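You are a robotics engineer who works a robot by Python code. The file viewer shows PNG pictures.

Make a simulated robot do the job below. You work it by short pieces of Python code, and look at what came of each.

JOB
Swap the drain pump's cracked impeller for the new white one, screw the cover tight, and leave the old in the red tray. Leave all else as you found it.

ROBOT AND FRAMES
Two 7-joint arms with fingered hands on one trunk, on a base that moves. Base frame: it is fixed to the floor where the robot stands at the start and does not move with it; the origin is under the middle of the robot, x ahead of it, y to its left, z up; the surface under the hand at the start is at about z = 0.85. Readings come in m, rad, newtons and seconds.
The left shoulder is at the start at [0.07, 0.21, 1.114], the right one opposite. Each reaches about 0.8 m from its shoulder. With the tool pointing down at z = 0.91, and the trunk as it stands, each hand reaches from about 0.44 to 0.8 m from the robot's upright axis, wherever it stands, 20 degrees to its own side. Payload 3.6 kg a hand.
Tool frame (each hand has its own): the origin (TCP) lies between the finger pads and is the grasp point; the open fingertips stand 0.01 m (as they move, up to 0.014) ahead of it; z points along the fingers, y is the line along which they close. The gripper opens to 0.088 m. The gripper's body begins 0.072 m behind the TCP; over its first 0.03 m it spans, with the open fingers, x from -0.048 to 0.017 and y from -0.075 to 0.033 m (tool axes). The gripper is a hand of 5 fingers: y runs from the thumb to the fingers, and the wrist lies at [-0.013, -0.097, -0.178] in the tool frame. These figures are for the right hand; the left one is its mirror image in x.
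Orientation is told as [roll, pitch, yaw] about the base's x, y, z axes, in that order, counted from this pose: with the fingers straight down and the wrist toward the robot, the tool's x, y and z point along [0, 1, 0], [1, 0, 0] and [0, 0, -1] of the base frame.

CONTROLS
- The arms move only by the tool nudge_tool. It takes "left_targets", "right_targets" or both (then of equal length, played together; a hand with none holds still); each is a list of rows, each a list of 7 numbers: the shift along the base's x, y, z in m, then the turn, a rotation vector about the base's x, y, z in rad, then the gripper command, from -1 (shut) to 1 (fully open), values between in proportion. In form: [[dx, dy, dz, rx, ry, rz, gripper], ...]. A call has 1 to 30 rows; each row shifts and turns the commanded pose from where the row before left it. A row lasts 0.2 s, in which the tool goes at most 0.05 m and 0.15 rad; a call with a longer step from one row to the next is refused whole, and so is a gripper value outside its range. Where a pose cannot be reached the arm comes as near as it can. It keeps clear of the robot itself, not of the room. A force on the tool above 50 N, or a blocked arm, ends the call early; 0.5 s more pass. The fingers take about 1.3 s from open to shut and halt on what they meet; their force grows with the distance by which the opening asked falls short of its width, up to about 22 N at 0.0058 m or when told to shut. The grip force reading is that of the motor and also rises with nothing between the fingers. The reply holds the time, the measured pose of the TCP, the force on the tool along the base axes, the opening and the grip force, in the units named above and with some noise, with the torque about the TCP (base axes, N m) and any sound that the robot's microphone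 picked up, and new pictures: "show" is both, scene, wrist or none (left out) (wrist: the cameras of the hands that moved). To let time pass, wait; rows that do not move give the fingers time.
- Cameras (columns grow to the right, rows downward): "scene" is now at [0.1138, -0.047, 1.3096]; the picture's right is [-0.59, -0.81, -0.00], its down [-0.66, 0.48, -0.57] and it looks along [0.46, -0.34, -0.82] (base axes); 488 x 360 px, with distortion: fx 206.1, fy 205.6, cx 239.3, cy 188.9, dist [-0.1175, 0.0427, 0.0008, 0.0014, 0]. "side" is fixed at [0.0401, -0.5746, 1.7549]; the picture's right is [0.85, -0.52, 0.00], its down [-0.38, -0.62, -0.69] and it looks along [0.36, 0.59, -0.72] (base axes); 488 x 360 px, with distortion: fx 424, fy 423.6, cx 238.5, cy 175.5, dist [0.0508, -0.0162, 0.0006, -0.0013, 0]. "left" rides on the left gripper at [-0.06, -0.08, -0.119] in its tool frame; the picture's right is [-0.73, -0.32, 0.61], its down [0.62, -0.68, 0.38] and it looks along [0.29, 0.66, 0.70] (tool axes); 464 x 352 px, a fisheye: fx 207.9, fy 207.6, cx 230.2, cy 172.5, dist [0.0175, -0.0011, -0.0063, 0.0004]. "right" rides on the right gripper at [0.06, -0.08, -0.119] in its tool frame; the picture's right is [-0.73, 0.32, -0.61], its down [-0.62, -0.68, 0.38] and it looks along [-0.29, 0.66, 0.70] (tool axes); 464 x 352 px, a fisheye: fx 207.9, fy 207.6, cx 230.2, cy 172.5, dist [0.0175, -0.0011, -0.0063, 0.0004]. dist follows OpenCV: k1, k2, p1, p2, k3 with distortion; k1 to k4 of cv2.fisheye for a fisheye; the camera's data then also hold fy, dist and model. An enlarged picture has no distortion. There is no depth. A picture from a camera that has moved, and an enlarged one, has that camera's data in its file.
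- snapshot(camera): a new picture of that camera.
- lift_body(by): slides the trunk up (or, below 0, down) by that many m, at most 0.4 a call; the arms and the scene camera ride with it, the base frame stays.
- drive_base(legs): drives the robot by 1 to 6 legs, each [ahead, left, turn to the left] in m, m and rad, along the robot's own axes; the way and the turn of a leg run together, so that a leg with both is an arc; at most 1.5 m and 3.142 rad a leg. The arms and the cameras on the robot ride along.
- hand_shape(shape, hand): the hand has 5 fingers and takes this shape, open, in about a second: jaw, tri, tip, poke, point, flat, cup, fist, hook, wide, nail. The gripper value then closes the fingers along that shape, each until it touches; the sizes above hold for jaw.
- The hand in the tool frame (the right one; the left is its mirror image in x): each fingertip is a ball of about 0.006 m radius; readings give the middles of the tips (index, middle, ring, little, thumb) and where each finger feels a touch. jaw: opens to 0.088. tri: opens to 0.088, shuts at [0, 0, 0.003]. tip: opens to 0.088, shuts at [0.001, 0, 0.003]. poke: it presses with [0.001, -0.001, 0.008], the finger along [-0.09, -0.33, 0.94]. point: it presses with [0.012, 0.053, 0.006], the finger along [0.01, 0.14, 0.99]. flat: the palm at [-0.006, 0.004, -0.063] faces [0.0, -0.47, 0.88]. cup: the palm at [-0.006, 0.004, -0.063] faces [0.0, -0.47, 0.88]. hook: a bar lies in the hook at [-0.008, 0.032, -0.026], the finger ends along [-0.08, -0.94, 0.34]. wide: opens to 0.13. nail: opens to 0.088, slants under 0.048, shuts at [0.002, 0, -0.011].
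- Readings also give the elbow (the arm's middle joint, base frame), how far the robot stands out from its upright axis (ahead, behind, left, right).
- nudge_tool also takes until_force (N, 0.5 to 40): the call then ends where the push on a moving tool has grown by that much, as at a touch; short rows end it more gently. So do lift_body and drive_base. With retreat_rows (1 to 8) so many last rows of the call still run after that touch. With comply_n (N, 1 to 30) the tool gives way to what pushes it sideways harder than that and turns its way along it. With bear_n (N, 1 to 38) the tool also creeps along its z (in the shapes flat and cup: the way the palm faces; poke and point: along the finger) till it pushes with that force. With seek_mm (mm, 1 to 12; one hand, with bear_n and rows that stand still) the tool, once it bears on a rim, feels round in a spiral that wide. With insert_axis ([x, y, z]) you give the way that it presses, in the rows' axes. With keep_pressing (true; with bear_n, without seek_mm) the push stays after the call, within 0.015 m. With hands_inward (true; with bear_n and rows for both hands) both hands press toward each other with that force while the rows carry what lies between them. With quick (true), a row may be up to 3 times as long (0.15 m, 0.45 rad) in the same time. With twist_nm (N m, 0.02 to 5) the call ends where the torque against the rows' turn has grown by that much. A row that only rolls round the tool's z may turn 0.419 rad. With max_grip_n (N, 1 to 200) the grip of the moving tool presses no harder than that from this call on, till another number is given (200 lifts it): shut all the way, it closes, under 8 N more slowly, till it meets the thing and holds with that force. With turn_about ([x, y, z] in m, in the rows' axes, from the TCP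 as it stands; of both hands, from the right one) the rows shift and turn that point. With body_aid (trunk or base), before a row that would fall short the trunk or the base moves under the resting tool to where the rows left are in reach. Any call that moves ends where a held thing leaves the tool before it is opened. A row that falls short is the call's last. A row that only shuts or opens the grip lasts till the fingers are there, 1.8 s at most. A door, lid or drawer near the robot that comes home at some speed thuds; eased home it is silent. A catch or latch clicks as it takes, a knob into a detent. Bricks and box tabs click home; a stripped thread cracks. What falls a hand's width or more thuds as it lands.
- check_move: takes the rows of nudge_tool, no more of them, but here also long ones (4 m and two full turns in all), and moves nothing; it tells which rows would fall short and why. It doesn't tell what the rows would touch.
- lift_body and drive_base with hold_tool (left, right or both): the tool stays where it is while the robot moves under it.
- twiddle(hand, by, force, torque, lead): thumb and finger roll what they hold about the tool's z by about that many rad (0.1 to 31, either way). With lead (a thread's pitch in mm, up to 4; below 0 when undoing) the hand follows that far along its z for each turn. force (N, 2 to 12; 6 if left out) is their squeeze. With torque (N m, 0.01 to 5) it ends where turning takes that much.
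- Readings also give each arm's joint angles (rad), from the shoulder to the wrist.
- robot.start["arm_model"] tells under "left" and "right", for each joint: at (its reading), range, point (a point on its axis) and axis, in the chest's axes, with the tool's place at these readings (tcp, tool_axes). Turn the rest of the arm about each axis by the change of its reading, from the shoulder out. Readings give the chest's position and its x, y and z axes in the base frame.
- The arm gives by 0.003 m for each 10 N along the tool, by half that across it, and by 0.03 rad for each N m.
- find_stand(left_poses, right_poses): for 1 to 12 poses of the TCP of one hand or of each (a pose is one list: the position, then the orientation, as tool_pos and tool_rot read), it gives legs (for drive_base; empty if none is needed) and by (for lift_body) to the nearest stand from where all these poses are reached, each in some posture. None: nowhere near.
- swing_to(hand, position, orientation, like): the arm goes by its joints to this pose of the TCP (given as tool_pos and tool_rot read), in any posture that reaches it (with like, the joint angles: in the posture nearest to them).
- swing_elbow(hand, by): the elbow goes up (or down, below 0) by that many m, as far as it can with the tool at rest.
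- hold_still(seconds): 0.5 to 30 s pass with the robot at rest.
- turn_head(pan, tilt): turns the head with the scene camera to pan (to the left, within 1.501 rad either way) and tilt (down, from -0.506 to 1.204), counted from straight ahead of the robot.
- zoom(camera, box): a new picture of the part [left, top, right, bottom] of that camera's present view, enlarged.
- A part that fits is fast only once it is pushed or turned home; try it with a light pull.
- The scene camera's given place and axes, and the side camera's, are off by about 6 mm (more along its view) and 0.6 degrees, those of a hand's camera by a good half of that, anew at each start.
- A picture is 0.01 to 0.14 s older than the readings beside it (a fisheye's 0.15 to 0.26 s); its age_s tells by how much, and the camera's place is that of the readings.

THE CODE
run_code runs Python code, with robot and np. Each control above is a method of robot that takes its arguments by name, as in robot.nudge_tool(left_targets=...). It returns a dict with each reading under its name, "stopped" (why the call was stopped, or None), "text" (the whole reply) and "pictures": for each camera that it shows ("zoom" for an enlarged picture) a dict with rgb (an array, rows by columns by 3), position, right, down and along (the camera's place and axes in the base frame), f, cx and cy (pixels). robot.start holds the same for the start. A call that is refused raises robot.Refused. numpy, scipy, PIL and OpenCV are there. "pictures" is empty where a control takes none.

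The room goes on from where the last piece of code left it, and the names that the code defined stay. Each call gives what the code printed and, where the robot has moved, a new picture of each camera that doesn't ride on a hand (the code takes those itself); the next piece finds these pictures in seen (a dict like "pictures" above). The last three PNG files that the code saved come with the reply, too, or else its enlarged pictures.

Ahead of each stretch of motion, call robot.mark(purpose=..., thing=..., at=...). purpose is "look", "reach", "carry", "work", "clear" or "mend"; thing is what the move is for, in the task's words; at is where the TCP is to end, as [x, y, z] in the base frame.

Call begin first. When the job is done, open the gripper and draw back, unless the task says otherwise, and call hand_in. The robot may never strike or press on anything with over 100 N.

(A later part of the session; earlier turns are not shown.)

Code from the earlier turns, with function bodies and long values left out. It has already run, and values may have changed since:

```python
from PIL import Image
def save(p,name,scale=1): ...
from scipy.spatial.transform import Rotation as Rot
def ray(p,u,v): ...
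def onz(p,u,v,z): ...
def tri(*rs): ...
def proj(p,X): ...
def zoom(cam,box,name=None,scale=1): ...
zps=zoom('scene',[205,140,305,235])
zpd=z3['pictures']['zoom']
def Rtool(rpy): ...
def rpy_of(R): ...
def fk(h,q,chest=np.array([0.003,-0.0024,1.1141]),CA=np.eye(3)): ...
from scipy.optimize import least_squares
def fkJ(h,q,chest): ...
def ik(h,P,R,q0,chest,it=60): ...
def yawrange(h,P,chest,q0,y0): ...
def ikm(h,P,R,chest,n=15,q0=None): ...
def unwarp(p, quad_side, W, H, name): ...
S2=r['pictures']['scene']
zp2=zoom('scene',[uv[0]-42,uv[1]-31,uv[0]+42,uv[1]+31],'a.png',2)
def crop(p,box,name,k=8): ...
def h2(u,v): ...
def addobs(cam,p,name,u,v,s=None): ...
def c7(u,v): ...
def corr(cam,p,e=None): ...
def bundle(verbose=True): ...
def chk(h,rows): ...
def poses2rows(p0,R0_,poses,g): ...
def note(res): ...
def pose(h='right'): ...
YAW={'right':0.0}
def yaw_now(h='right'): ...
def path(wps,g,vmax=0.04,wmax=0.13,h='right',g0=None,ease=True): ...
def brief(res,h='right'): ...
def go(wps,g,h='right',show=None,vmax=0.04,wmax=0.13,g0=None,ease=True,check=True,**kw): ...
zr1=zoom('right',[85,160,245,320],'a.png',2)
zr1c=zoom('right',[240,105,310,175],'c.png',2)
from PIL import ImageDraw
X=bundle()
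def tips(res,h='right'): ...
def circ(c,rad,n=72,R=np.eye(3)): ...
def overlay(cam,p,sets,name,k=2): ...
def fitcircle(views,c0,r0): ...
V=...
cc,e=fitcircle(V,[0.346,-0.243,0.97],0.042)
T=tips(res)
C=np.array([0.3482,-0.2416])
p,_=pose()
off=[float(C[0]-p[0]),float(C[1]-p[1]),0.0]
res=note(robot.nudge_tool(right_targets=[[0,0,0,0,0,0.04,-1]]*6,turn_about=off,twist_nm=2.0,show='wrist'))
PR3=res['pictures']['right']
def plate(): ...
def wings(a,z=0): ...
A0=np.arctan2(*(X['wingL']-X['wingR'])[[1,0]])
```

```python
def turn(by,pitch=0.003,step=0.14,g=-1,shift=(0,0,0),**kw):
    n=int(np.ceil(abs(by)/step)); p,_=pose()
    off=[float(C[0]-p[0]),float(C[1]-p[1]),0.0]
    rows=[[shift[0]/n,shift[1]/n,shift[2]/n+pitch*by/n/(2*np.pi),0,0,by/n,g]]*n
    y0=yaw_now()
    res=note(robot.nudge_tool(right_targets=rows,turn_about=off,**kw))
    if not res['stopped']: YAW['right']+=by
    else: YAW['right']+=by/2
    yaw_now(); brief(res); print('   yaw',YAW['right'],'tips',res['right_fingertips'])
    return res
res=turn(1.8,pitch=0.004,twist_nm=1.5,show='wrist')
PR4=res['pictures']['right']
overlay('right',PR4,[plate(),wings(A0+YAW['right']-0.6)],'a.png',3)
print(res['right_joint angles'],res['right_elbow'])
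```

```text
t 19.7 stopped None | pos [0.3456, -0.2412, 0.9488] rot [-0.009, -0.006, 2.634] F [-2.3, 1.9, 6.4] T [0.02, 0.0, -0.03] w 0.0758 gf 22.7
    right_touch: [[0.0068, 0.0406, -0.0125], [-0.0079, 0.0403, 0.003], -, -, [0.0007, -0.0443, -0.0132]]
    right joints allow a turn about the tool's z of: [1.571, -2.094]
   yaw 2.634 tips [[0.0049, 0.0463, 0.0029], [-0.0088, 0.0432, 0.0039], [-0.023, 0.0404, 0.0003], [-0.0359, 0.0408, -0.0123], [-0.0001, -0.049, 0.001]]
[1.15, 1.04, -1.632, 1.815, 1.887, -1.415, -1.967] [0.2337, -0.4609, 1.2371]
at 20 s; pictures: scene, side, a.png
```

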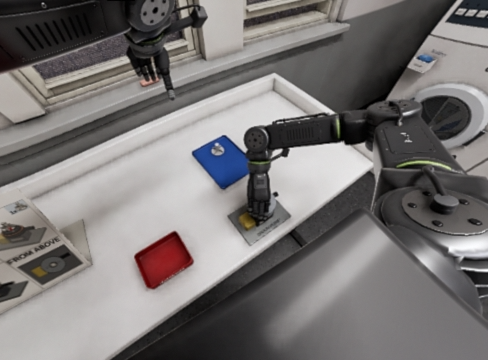

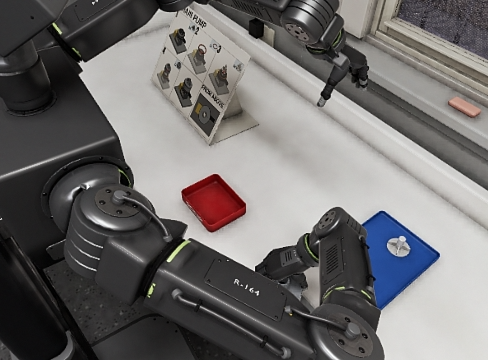

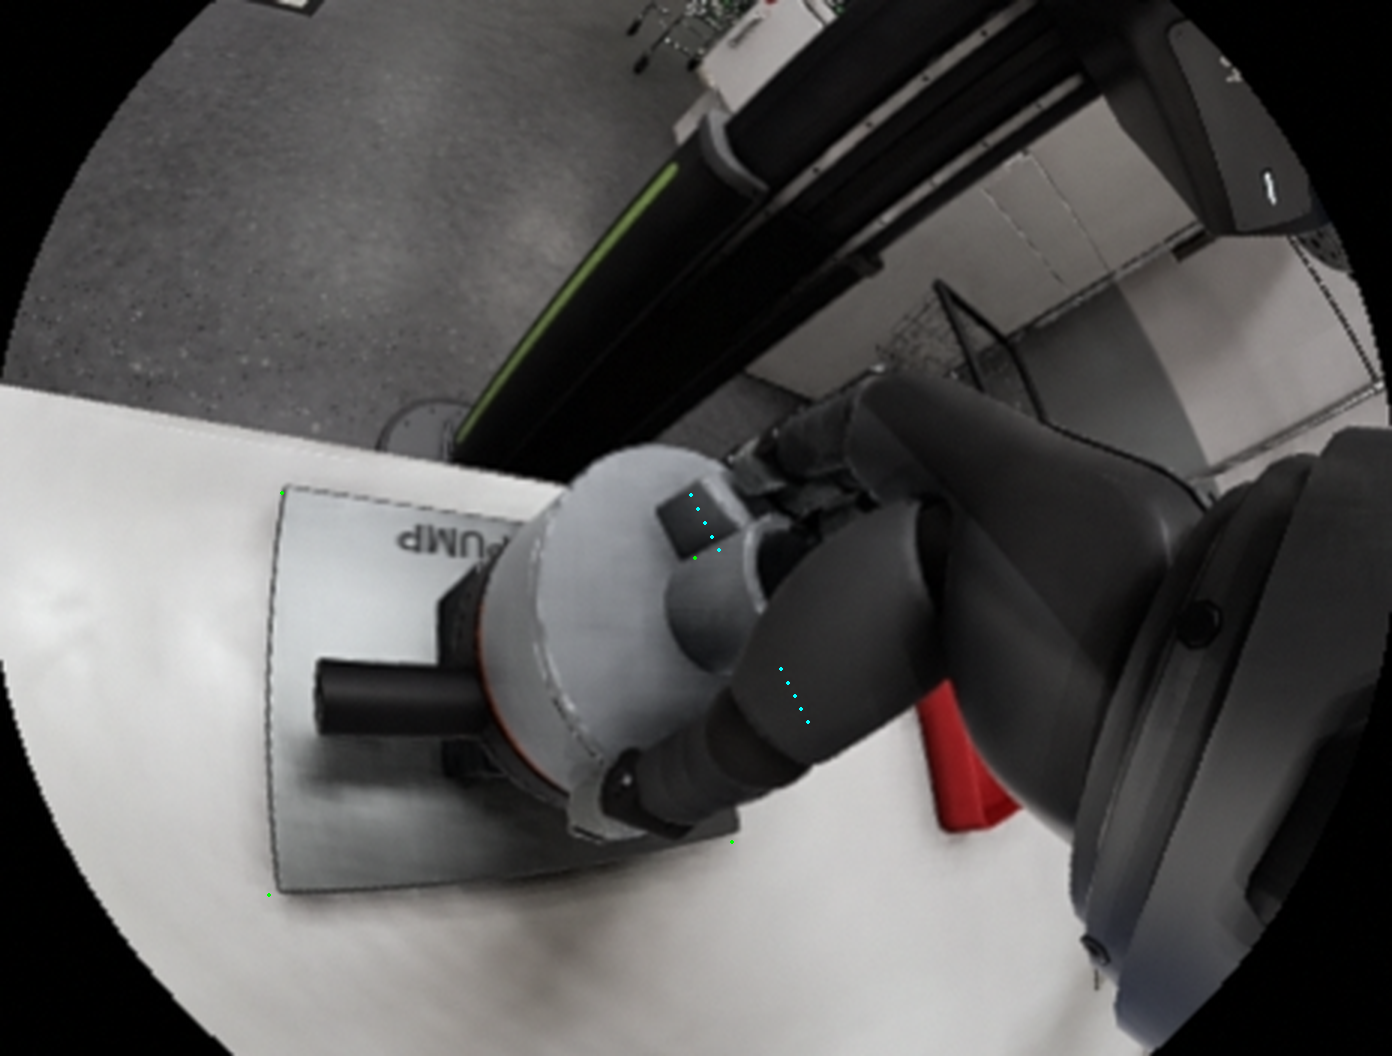

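```python
zr4=zoom('right',[80,135,265,310],'a.png',2)
res=turn(1.95,pitch=0.004,shift=(-0.0004,0.0003,0.003),twist_nm=1.5,show='wrist')
PR5=res['pictures']['right']
zr5=zoom('right',[80,135,265,310],'b.png',2)
print(res['right_joint angles'],res['right_elbow'])
```

```text
t 22.9 stopped None | pos [0.3484, -0.2444, 0.9508] rot [-0.006, -0.004, -1.7] F [-5.3, -0.1, 0.5] T [-0.12, -0.02, -0.04] w 0.076 gf 22.0
    right_touch: [[0.0049, 0.0406, -0.0117], [-0.0094, 0.04, 0.0043], -, -, [-0.0008, -0.044, -0.0123]]
    right joints allow a turn about the tool's z of: [3.316, 0.0]
   yaw 4.583185307179586 tips [[0.0032, 0.0455, 0.003], [-0.01, 0.0426, 0.0038], [-0.0228, 0.0408, 0.0], [-0.0359, 0.0408, -0.0123], [-0.0026, -0.0487, 0.0017]]
[1.812, 0.456, -2.567, 2.14, 1.4, -1.349, -2.951] [0.3516, -0.3321, 1.3566]
at 23 s; pictures: scene, side, a.png, b.png
```

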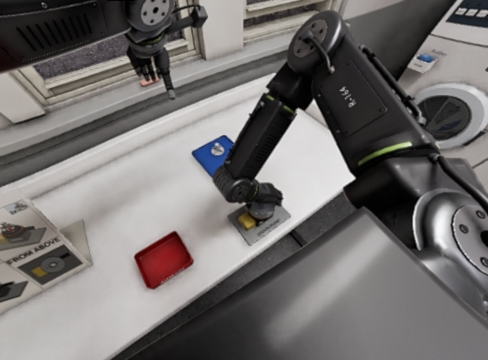

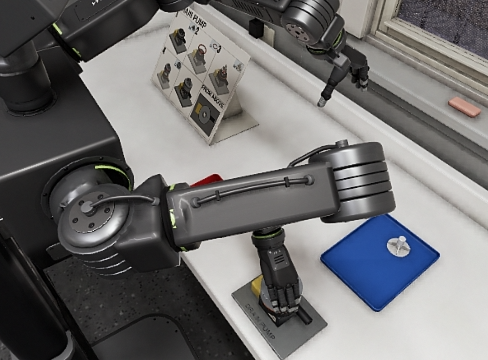

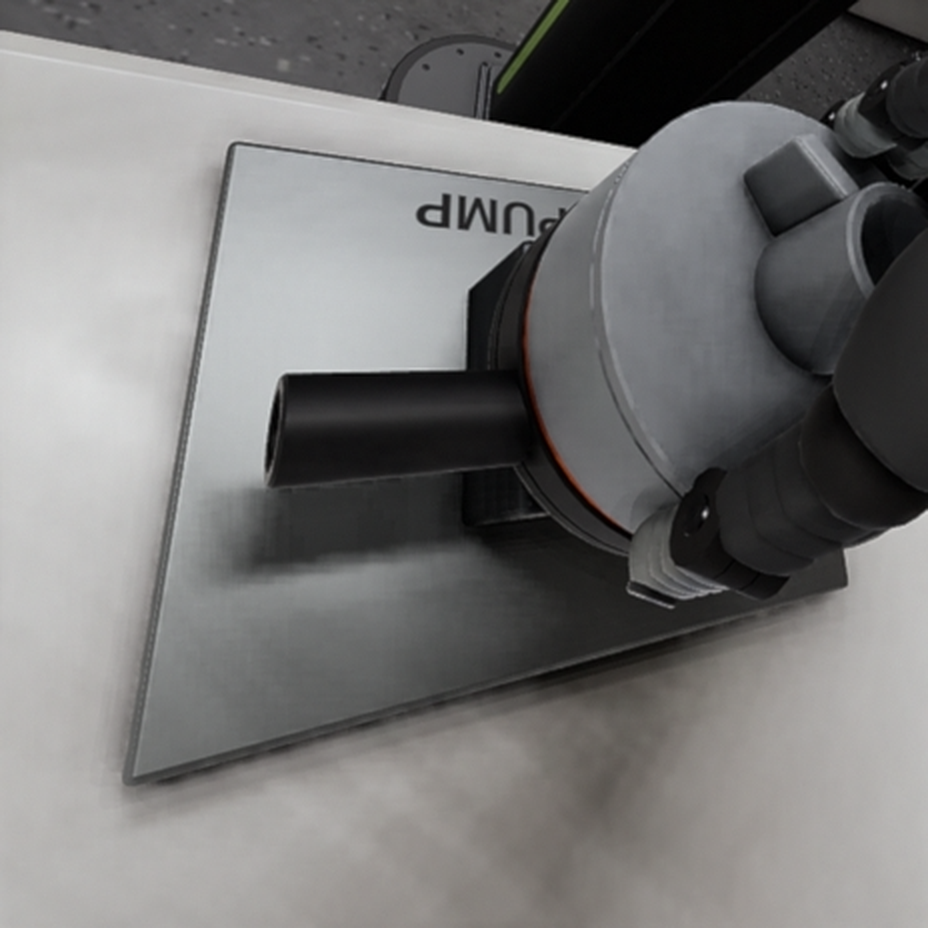

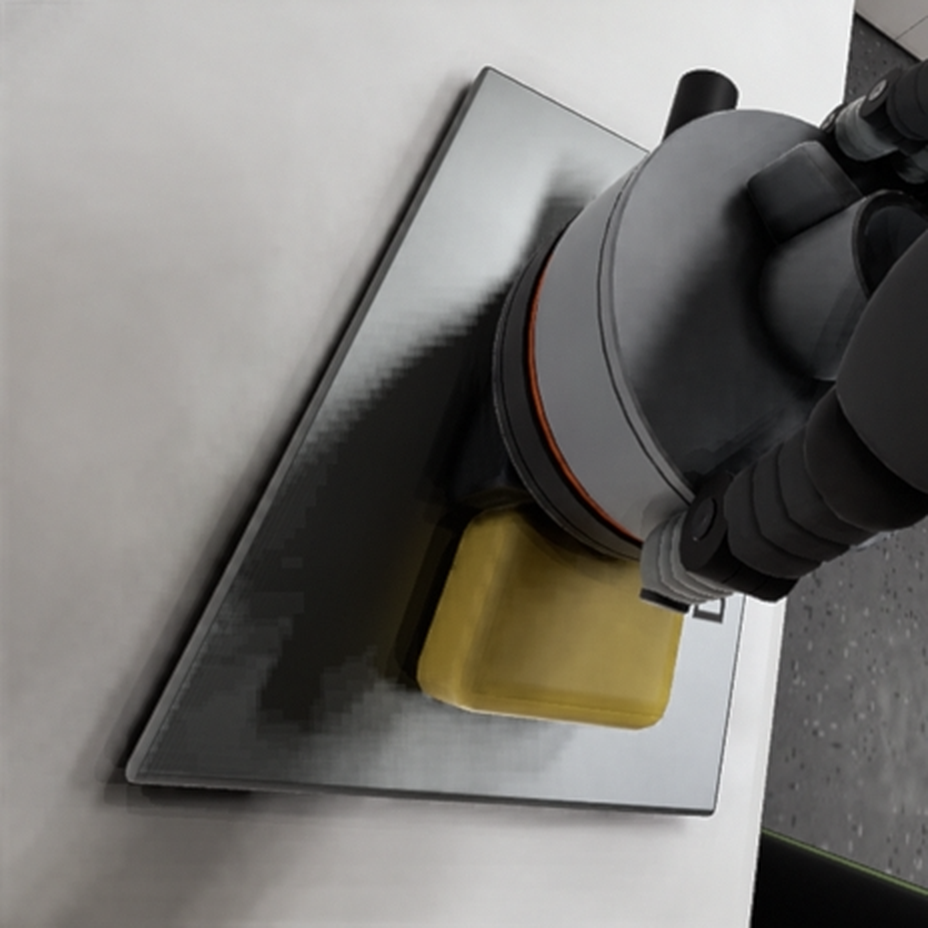

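```python
for n,u,v in (('cNR',235,145),('cFR',133,777),('cFL',845,586)): addobs('right',zr4,n,*h2(u,v))
for n,u,v in (('cFR',488,68),('cFL',136,775),('cNL',714,810)): addobs('right',zr5,n,*h2(u,v))
X=bundle()
cc,e=fitcircle(V,[0.346,-0.243,0.97],0.042); print('cover top',cc,e)
for p,pts in ((zr4,[(740,101),(680,118),(625,175),(600,260),(612,370),(665,475),(800,114)]),(zr5,[(750,110),(690,124),(632,180),(607,270),(620,375),(675,480),(805,121)])):
    q=corr('right',p)
    for z in (0.961,0.963):
        P=np.array([onz(q,*h2(*a),z)[:2] for a in pts])
        s=least_squares(lambda c: np.linalg.norm(P-c,axis=1)-0.0428,C); print(z,s.x,np.abs(s.fun).max())
```

```text
cFL [ 0.4016 -0.1472  0.8647] sd [0.0006 0.0007 0.0027]
cFR [ 0.4194 -0.3242  0.8592] sd [0.0006 0.0007 0.0027]
cNL [ 0.2754 -0.1594  0.8668] sd [0.0007 0.0007 0.0026]
cNR [ 0.2905 -0.335   0.8623] sd [0.0006 0.0006 0.0026]
newtop [ 0.6973 -0.2605  0.8926] sd [0.0032 0.0015 0.0039]
spout [ 0.3463 -0.2415  0.9886] sd [0.0007 0.0005 0.0024]
wingL [ 0.3447 -0.215   0.9813] sd [0.0008 0.0007 0.0026]
wingR [ 0.3491 -0.2684  0.9803] sd [0.0008 0.0007 0.0026]
scene [-0.004   0.0005  0.0006  0.001  -0.0213 -0.0111]
side [ 0.0018 -0.0009  0.0085 -0.0005 -0.0038 -0.0006]
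right [ 0.0002 -0.0003 -0.0012 -0.0051  0.0041 -0.0036]
left [ 0. -0. -0.  0.  0. -0.]
worst [('right', 'cFL', np.float64(5.0)), ('right', 'cFR', np.float64(3.9)), ('right', 'cNL', np.float64(3.4)), ('right', 'cFL', np.float64(3.1)), ('right', 'cFL', np.float64(2.6)), ('right', 'cFR', np.float64(2.5))] cost 74.63298764246868
cover top [ 0.3466 -0.2417  0.9619  0.043 ] 0.0015693968805960481
0.961 [ 0.3447 -0.2416] 0.0013154873202864195
0.963 [ 0.3459 -0.2424] 0.0008131127771079244
0.961 [ 0.3472 -0.2449] 0.001557541014019656
0.963 [ 0.3475 -0.2435] 0.001061014307452146
at 23 s; pictures: none, as the robot has not moved
```

```python
zpd2=zoom('side',[225,255,325,345])
uv=proj(S2,[0.34,-0.25,0.95])[0]
zp3=zoom('scene',[uv[0]-42,uv[1]-31,uv[0]+42,uv[1]+31])
def blend(a,b,name):
    A=np.asarray(a['rgb']).mean(2);B=np.asarray(b['rgb']).mean(2)
    save({'rgb':np.dstack([A,B,B])},name,2)
blend(zpd,zpd2,'a.png'); blend(zp2,zp3,'b.png')
print(zp2['position'],zp3['position'],zp2['along'],zp3['along'])
save(zpd2,'c.png',2)
```

```text
[ 0.1153 -0.0409  1.5058] [ 0.1154 -0.04    1.5042] [ 0.4597 -0.2816 -0.8423] [ 0.4596 -0.2821 -0.8421]
at 23 s; pictures: a.png, b.png, c.png
```

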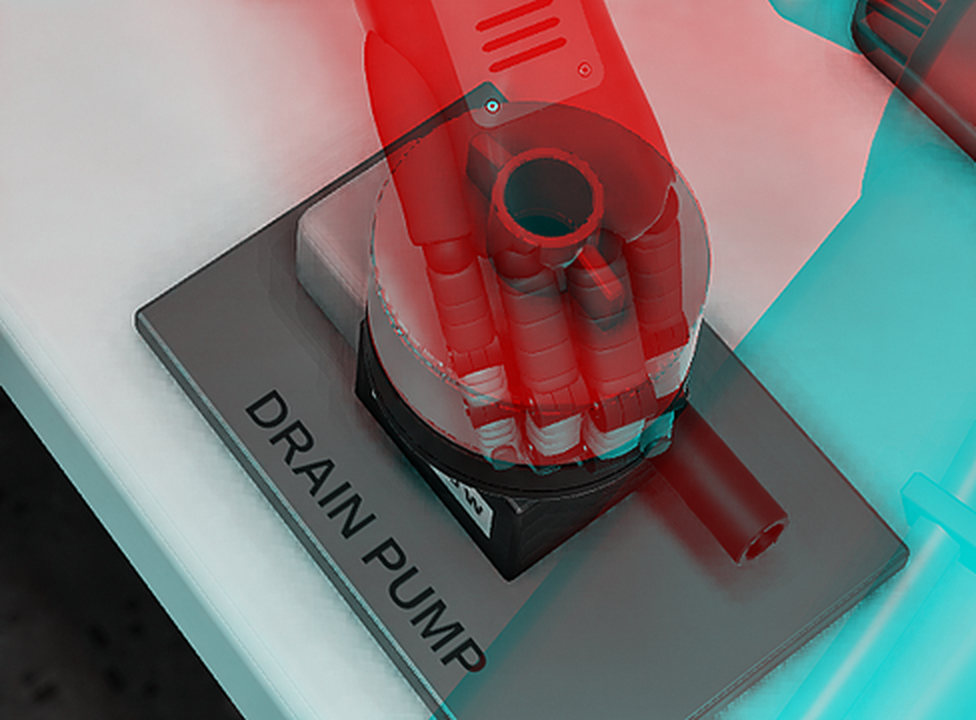

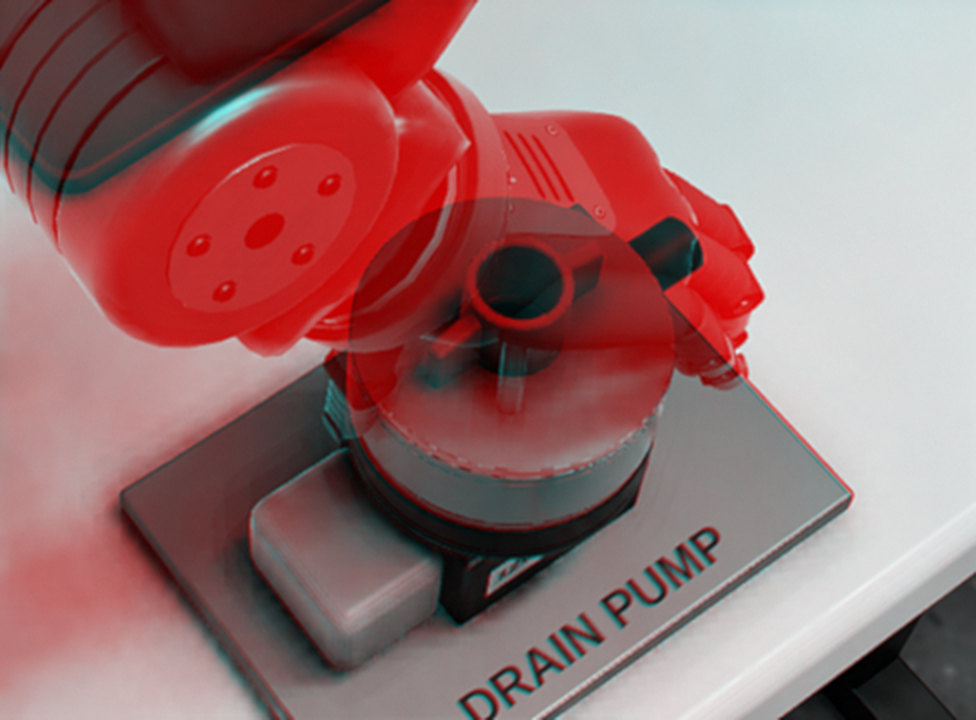

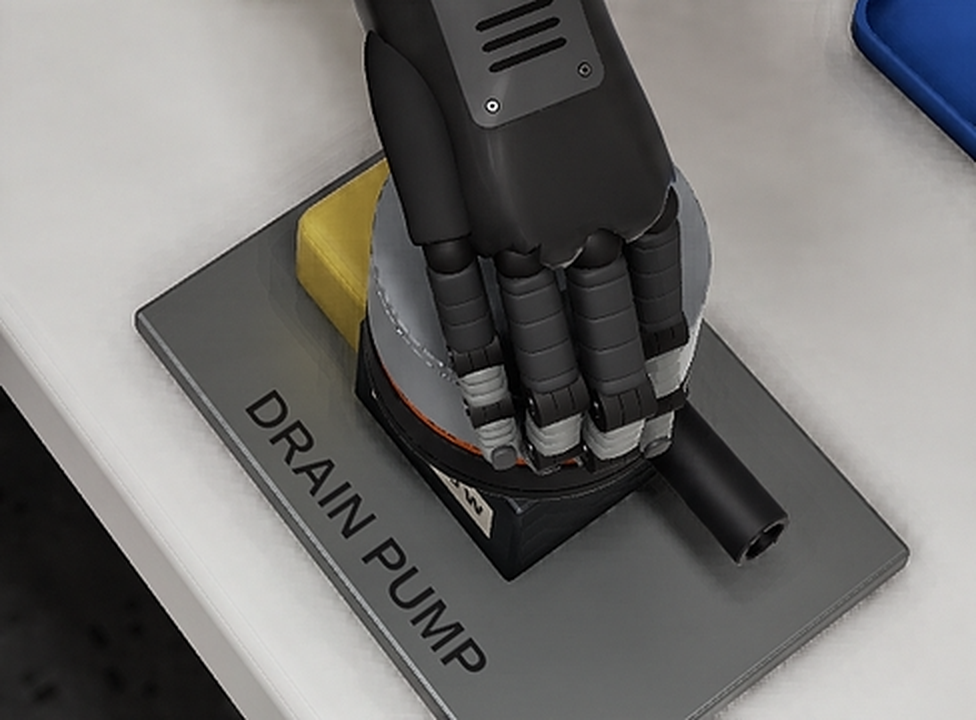

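```python
C=np.array([0.3468,-0.2422])
robot.mark(purpose='work',thing='unscrew the drain pump cover',at=[0.3468,-0.2422,0.949])
def backturn(y_to,z_to,cxy,lift=0.004,step=0.28,gopen=1.0):
    p,R=pose(); y=yaw_now(); by=y_to-y
    rows=[[0,0,0,0,0,0,gopen]]
    # centre and level the open hand, then pure rolls
    Rl=Rtool([0,0,y]); rv=Rot.from_matrix(Rl@R.T).as_rotvec()
    s=np.sign(by)*0.12
    rows.append([cxy[0]-p[0],cxy[1]-p[1],z_to+lift-p[2],rv[0],rv[1],s,gopen])
    n=int(np.ceil(abs(by-2*s)/step))
    rows+=[[0,0,0,0,0,(by-2*s)/n,gopen]]*n
    rows.append([0,0,-lift,0,0,s,gopen])
    rows=[[float(a) for a in r_] for r_ in rows]
    t=chk('right',rows)
    if not t.startswith('every'): print(t); return None
    res=note(robot.nudge_tool(right_targets=rows)); YAW['right']=y_to; yaw_now(); brief(res); return res
res=backturn(0.6,0.9495,C)
print(res['right_joint angles'])
```

```text
t 28.3 stopped None | pos [0.3493, -0.2435, 0.9493] rot [0.006, 0.007, 0.601] F [0.1, 0.3, -0.2] T [0.02, -0.02, 0.01] w 0.13 gf 0.1
    right joints allow a turn about the tool's z of: [0.873, -0.175]
[1.279, 1.436, -2.033, 2.328, 0.456, -0.552, 0.824]
at 28 s; pictures: scene, side
```

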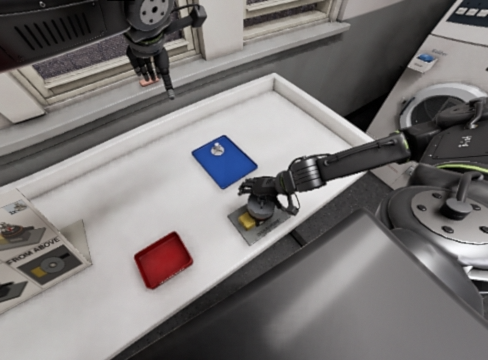

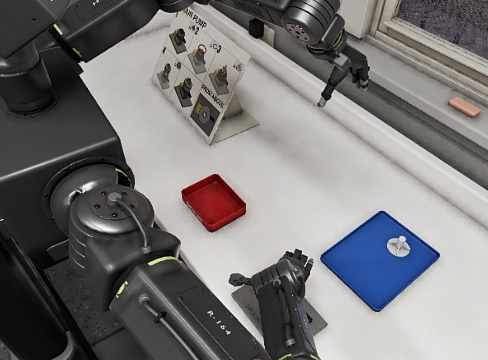

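```python
for st,n in ((0.14,28),(0.08,30)):
    print(robot.check_move(right_targets=[[0,0,0,0,0,st,1]]*n)['text'].split('\n')[0])
print(res['right_elbow'])
q=np.array(res['right_joint angles']); ch=np.array(res['chest position'])
for y in np.arange(0.6,4.7,0.3):
    q,ok,pts=ik('right',np.array([0.348,-0.242,0.95]),Rtool([0,0,y]),q,ch); print(round(y,1),ok,q,pts[3])
```

```text
every row is in reach
every row is in reach
[0.1318, -0.5106, 1.2826]
0.6 True [ 1.2713  1.4395 -2.0339  2.3244  0.4378 -0.5419  0.8358] [ 0.1309 -0.5106  1.281 ]
0.9 True [ 1.431   1.4294 -2.1532  2.2376  0.9745 -0.3958  0.1235] [ 0.1361 -0.5101  1.2877]
1.2 True [ 1.5473  1.3776 -2.237   2.1425  1.6116 -0.4271 -0.6764] [ 0.1526 -0.5065  1.293 ]
1.5 True [ 1.5339  1.3113 -2.189   2.0475  1.9484 -0.5927 -1.1861] [ 0.1726 -0.5003  1.2923]
1.8 True [ 1.5167  1.2292 -2.1449  1.9598  2.0774 -0.7826 -1.4955] [ 0.1965 -0.4907  1.2904]
2.1 True [ 1.5109  1.1382 -2.1209  1.8859  2.1149 -0.9611 -1.7244] [ 0.2216 -0.478   1.2888]
2.4 True [ 1.5122  1.0449 -2.1126  1.8315  2.1019 -1.1191 -1.9164] [ 0.2461 -0.4626  1.2878]
2.7 True [ 1.5186  0.9555 -2.1162  1.8009  2.0551 -1.2525 -2.0894] [ 0.268  -0.446   1.2877]
3.0 True [ 1.5289  0.8738 -2.1294  1.7968  1.9824 -1.3603 -2.2509] [ 0.2867 -0.4292  1.2886]
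3.3 True [ 1.602   0.7723 -2.2355  1.8194  1.9303 -1.3925 -2.4218] [ 0.3078 -0.4075  1.3025]
3.6 True [ 1.6709  0.6726 -2.3393  1.8668  1.8583 -1.3924 -2.5776] [ 0.3254 -0.3845  1.3182]
3.9 True [ 1.714   0.5966 -2.4062  1.9353  1.7443 -1.3937 -2.7079] [ 0.3367 -0.366   1.3294]
4.2 True [ 1.7487  0.5341 -2.4652  2.0195  1.6014 -1.3862 -2.8209] [ 0.3446 -0.3502  1.339 ]
4.5 True [ 1.7727  0.494  -2.5158  2.1131  1.4257 -1.3848 -2.9219] [ 0.3488 -0.3402  1.3457]
at 28 s; pictures: scene, side
```

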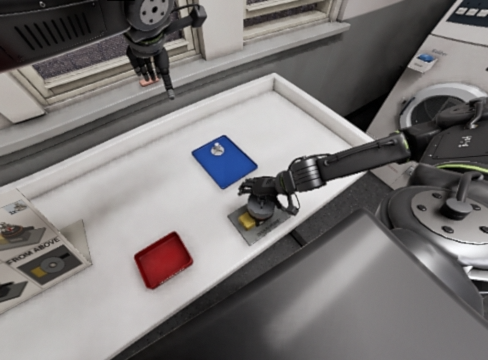

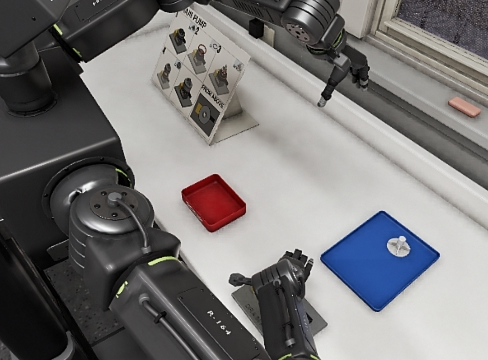

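```python
res=note(robot.nudge_tool(right_targets=[[-0.001,0.002,-0.001,-0.004,-0.005,0,0.8],[0,0,0,0,0,0,-1],[0,0,0,0,0,0,-1],[0,0,0,0,0,0,-1]])); brief(res); print(res['right_fingertips'])
res=turn(1.3,pitch=0.004,step=0.11,shift=(0,0,0.0035),twist_nm=1.5,show='wrist')
zr6=zoom('right',[130,135,290,300],'a.png',2)
```

```text
t 31.2 stopped None | pos [0.3476, -0.2399, 0.9508] rot [-0.003, 0.004, 0.604] F [1.5, 0.2, 5.4] T [-0.09, 0.16, 0.03] w 0.086 gf 10.8
    left_mean force: [-0.14, 0.26, -0.13]
    right_mean force: [2.22, 1.24, 3.5]
    right_touch: [[0.0056, 0.0407, -0.0128], [-0.0085, 0.0419, 0.0033], [-0.0205, 0.0373, -0.0006], -, [0.0003, -0.0447, -0.0124]]
    right joints allow a turn about the tool's z of: [0.873, -0.175]
[[0.005, 0.0492, 0.003], [-0.0101, 0.045, 0.0033], [-0.0232, 0.0411, -0.0003], [-0.0357, 0.0408, -0.0121], [-0.0014, -0.0516, 0.0004]]
t 34.1 stopped None | pos [0.3455, -0.2395, 0.9525] rot [-0.007, 0.0, 1.909] F [0.9, -2.7, 0.0] T [0.04, -0.01, -0.08] w 0.0786 gf 21.9
    right_touch: [[0.0064, 0.0396, -0.011], [-0.0071, 0.0399, 0.0035], [-0.0213, 0.0355, -0.0001], -, [0.0009, -0.0457, -0.0117]]
    right joints allow a turn about the tool's z of: [0.698, -2.793]
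   yaw 1.909 tips [[0.0046, 0.0476, 0.0033], [-0.0105, 0.0423, 0.004], [-0.0228, 0.0403, -0.0001], [-0.0361, 0.0412, -0.0134], [0.0002, -0.0502, 0.0007]]
at 34 s; pictures: scene, side, a.png
```

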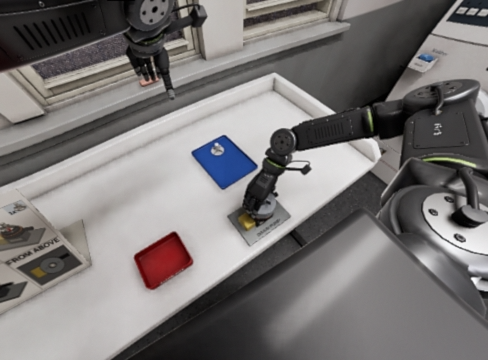

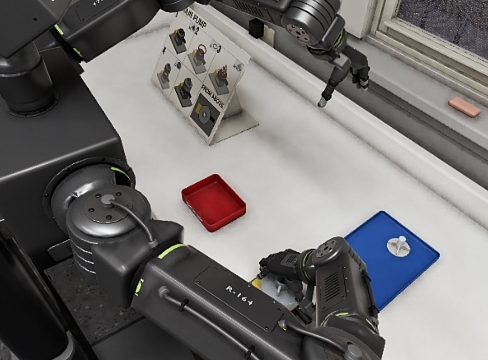

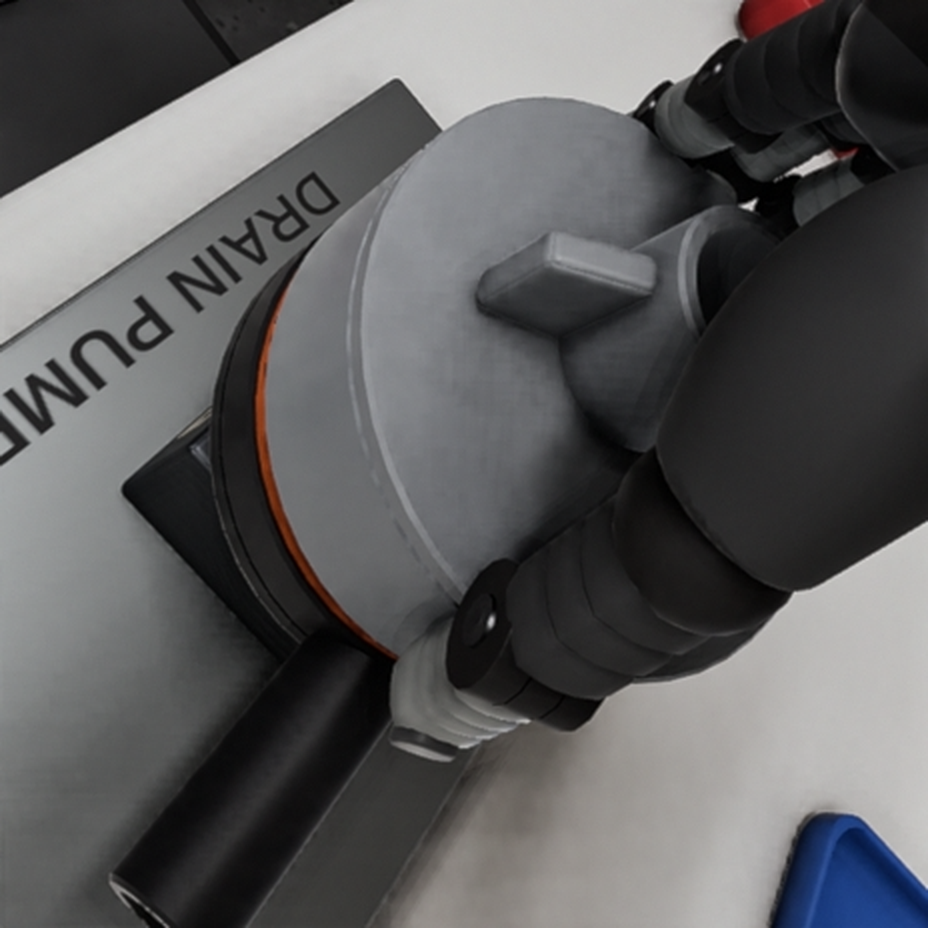

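```python
res=turn(1.3,pitch=0.004,step=0.13,shift=(0.0003,-0.0005,0.002),twist_nm=1.5,show='wrist')
zr7=zoom('right',[130,135,290,300],'a.png',2)
```

```text
t 36.8 stopped None | pos [0.3446, -0.2445, 0.9543] rot [-0.003, -0.003, -3.078] F [5.1, 2.6, -4.8] T [0.02, 0.06, -0.05] w 0.0788 gf 21.6
    right_touch: [[0.0058, 0.038, -0.0098], [-0.008, 0.0387, 0.0042], -, -, [0.0009, -0.0466, -0.01]]
    right joints allow a turn about the tool's z of: [1.92, -1.571]
   yaw 3.2051853071795864 tips [[0.0046, 0.0476, 0.0033], [-0.0087, 0.0418, 0.0047], [-0.0228, 0.0403, -0.0001], [-0.0361, 0.0412, -0.0134], [0.0001, -0.0511, 0.0005]]
at 37 s; pictures: scene, side, a.png
```

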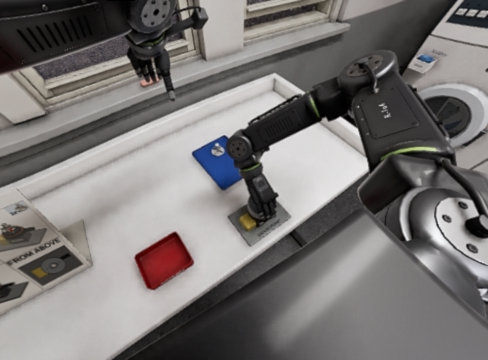

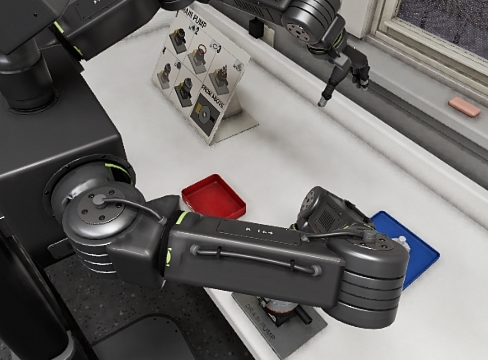

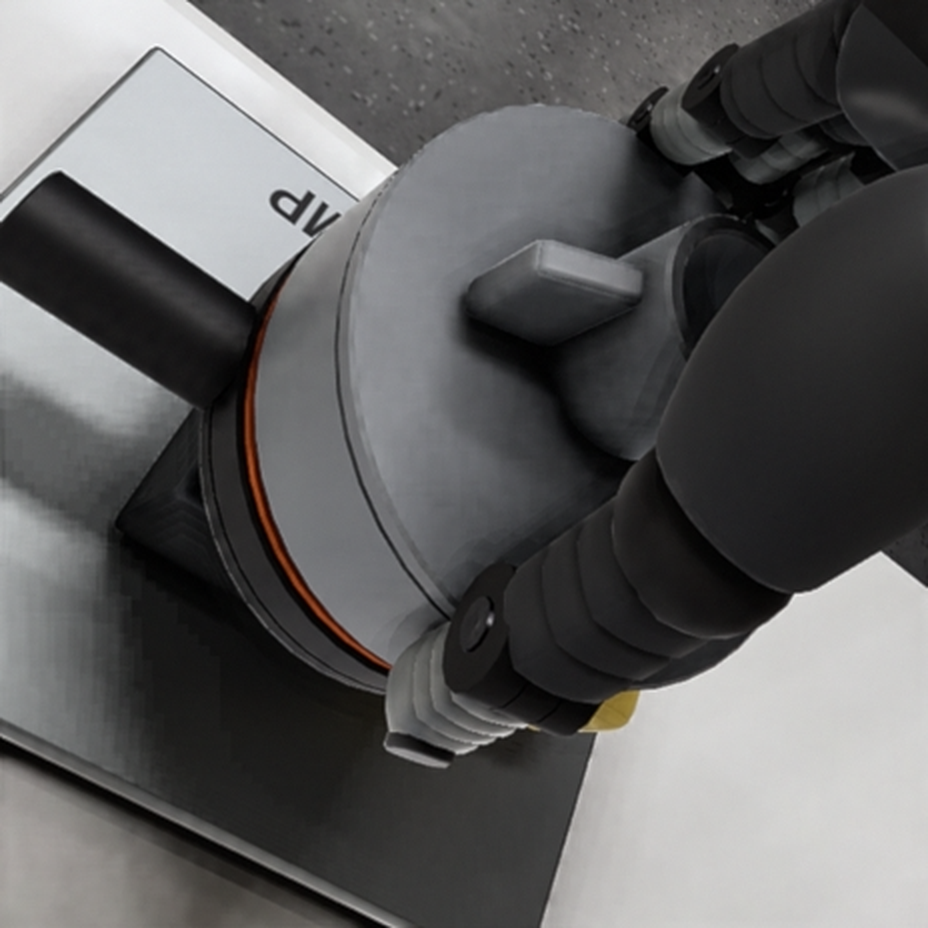

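```python
res=turn(1.35,pitch=0.004,step=0.125,shift=(0.0008,0.0005,0.0),twist_nm=1.5,show='wrist')
zr8=zoom('right',[130,135,290,300],'a.png',2)
```

```text
t 39.5 stopped None | pos [0.348, -0.246, 0.9564] rot [-0.005, 0.005, -1.732] F [1.0, -2.1, -3.1] T [-0.11, 0.01, -0.05] w 0.0789 gf 22.2
    right_touch: [[0.0056, 0.0392, -0.0091], [-0.0084, 0.0396, 0.0035], [-0.0216, 0.035, 0.0012], -, [0.0016, -0.0451, -0.0095]]
    right joints allow a turn about the tool's z of: [3.316, -0.175]
   yaw 4.551185307179586 tips [[0.0055, 0.0476, 0.0029], [-0.0091, 0.0428, 0.0042], [-0.0228, 0.0403, -0.0001], [-0.0361, 0.0412, -0.0134], [0.0001, -0.0511, 0.0005]]
at 39 s; pictures: scene, side, a.png
```

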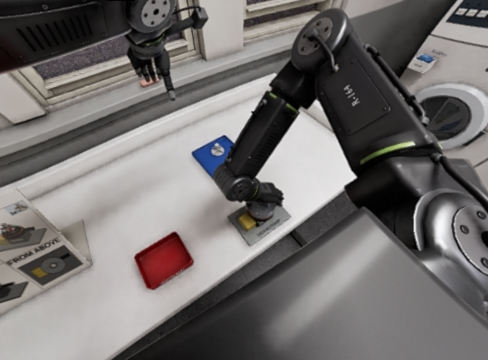

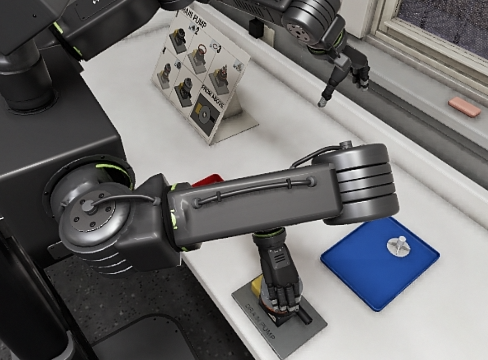

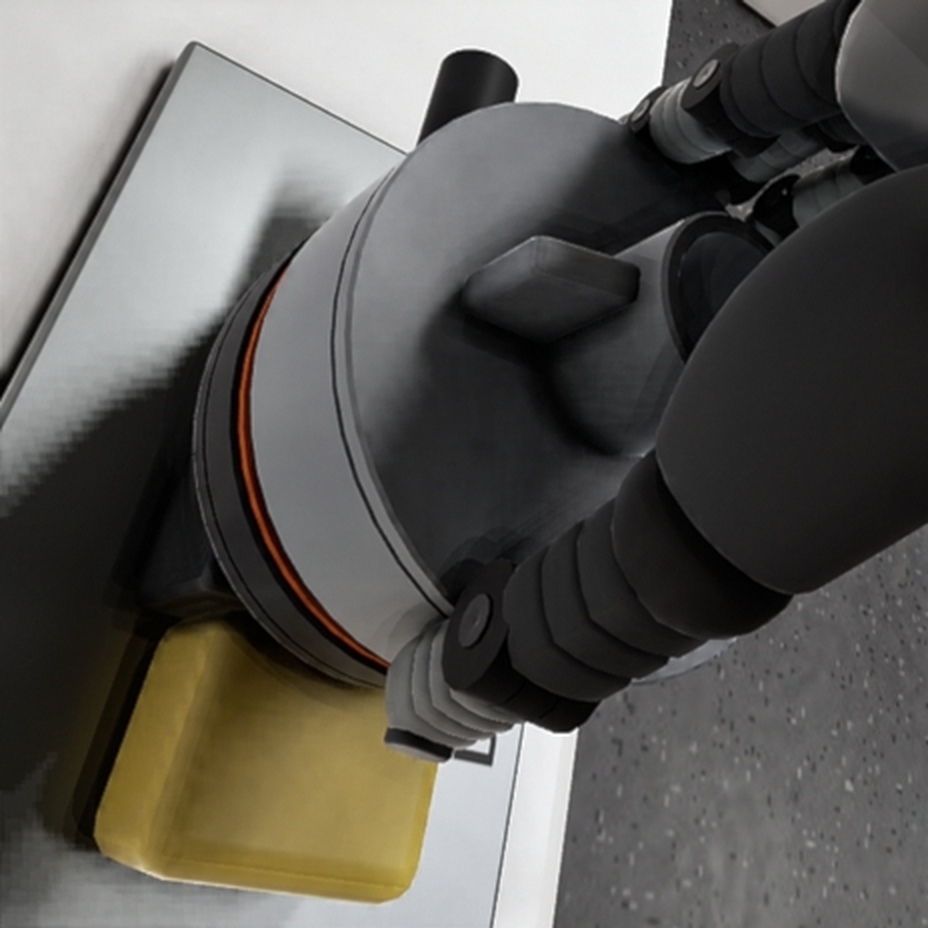

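```python
res=note(robot.hold_still(seconds=0.6)); brief(res)
```

```text
t 40.1 stopped None | pos [0.3482, -0.2461, 0.9564] rot [-0.008, 0.005, -1.73] F [1.4, 1.1, -3.9] T [-0.07, 0.05, 0.02] w 0.0789 gf 21.6
    left_mean force: [0.03, 0.42, -0.03]
    right_mean force: [1.4, -0.73, -3.57]
    right_touch: [[0.0068, 0.0391, -0.009], [-0.0076, 0.0391, 0.0039], [-0.0209, 0.0346, -0.0003], -, [0.0017, -0.0449, -0.0092]]
at 40 s; pictures: scene, side
```

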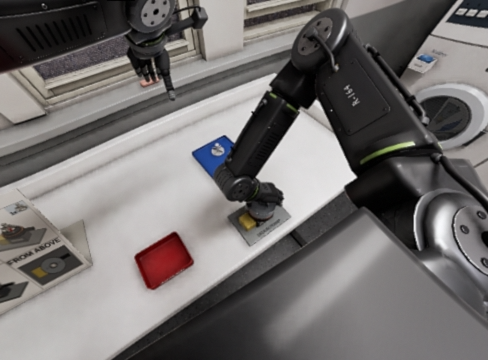

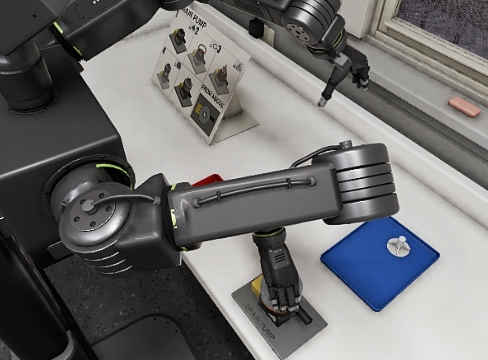

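```python
res=backturn(0.6,0.9505,np.array([0.3475,-0.2408]))
p,R=pose(); tgt=np.array([0.3482,-0.2408,0.9512]); rv=Rot.from_matrix(Rtool([0,0,0.6])@R.T).as_rotvec()
res=note(robot.nudge_tool(right_targets=[[*map(float,tgt-p),float(rv[0]),float(rv[1]),0,0.8],[0,0,0,0,0,0,-1],[0,0,0,0,0,0,-1],[0,0,0,0,0,0,-1]])); brief(res); print(res['right_fingertips'])
res=turn(1.1,pitch=0.004,step=0.11,shift=(0,0,0.005),twist_nm=1.5,show='wrist')
zr9=zoom('right',[130,135,290,300],'a.png',2)
```

```text
t 46.8 stopped None | pos [0.3469, -0.2412, 0.9513] rot [0.01, 0.002, 0.601] F [-0.2, 0.4, -0.5] T [-0.03, 0.03, 0.03] w 0.1297 gf 0.1
    right joints allow a turn about the tool's z of: [0.873, -0.175]
t 49.7 stopped None | pos [0.3485, -0.2401, 0.9547] rot [-0.001, -0.004, 0.603] F [-0.2, -1.2, 5.6] T [0.07, -0.01, 0.08] w 0.0863 gf 22.3
    left_mean force: [0.19, -0.08, 0.32]
    right_mean force: [-1.3, -1.93, 3.89]
    right_touch: [[0.0056, 0.0389, -0.0116], [-0.0094, 0.0413, 0.004], [-0.0216, 0.037, 0.0], -, [0.0002, -0.0439, -0.0114]]
    right joints allow a turn about the tool's z of: [0.873, -0.175]
[[0.0057, 0.0487, 0.0037], [-0.0092, 0.0434, 0.0025], [-0.0231, 0.0412, 0.0], [-0.0352, 0.0387, -0.0122], [-0.0015, -0.0501, 0.0014]]
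t 52.2 stopped None | pos [0.3449, -0.2391, 0.9557] rot [-0.003, -0.013, 1.697] F [-0.5, -3.9, -5.7] T [0.04, 0.0, -0.1] w 0.0775 gf 21.9
    right_touch: [[0.0059, 0.0385, -0.0096], [-0.0072, 0.0395, 0.0027], [-0.0221, 0.0352, 0.0008], -, [0.001, -0.0458, -0.0093]]
    right joints allow a turn about the tool's z of: [0.524, -2.967]
   yaw 1.697 tips [[0.0056, 0.0492, 0.0031], [-0.0089, 0.0418, 0.0044], [-0.023, 0.039, 0.0003], [-0.0351, 0.0401, -0.0122], [-0.0003, -0.0508, 0.0016]]
at 52 s; pictures: scene, side, a.png
```

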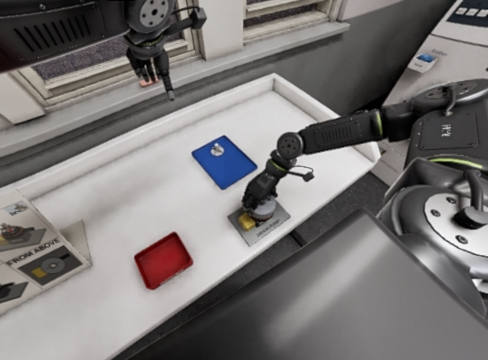

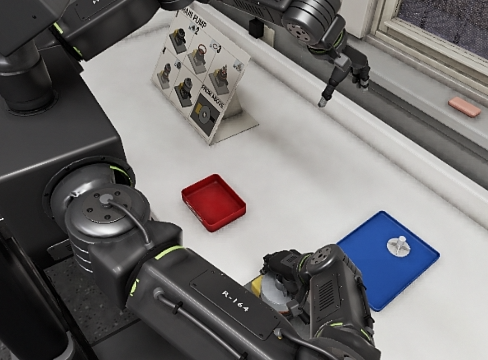

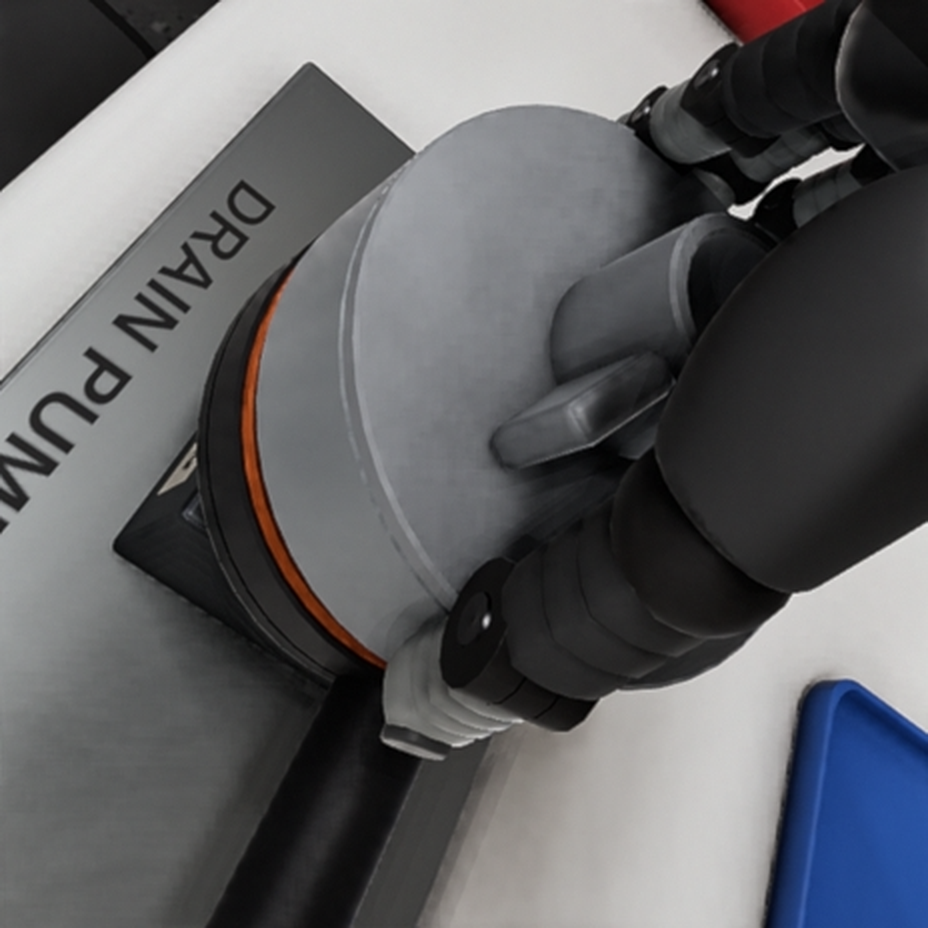

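```python
res=turn(1.2,pitch=0.004,step=0.12,shift=(0.0004,-0.0006,0.0),twist_nm=1.5,show='wrist')
zr10=zoom('right',[130,135,290,300],'a.png',2)
```

```text
t 54.8 stopped None | pos [0.3442, -0.2429, 0.9589] rot [-0.009, -0.008, 2.896] F [1.7, -2.0, -5.0] T [0.0, 0.07, -0.04] w 0.078 gf 21.7
    right_touch: [[0.0065, 0.0393, -0.0079], [-0.0075, 0.0391, 0.0033], [-0.0221, 0.0348, 0.0013], -, [0.0013, -0.0463, -0.0085]]
    right joints allow a turn about the tool's z of: [1.745, -1.745]
   yaw 2.896 tips [[0.0052, 0.0471, 0.0031], [-0.0089, 0.0418, 0.0044], [-0.023, 0.039, 0.0003], [-0.0351, 0.0401, -0.0122], [-0.0003, -0.0508, 0.0016]]
at 55 s; pictures: scene, side, a.png
```

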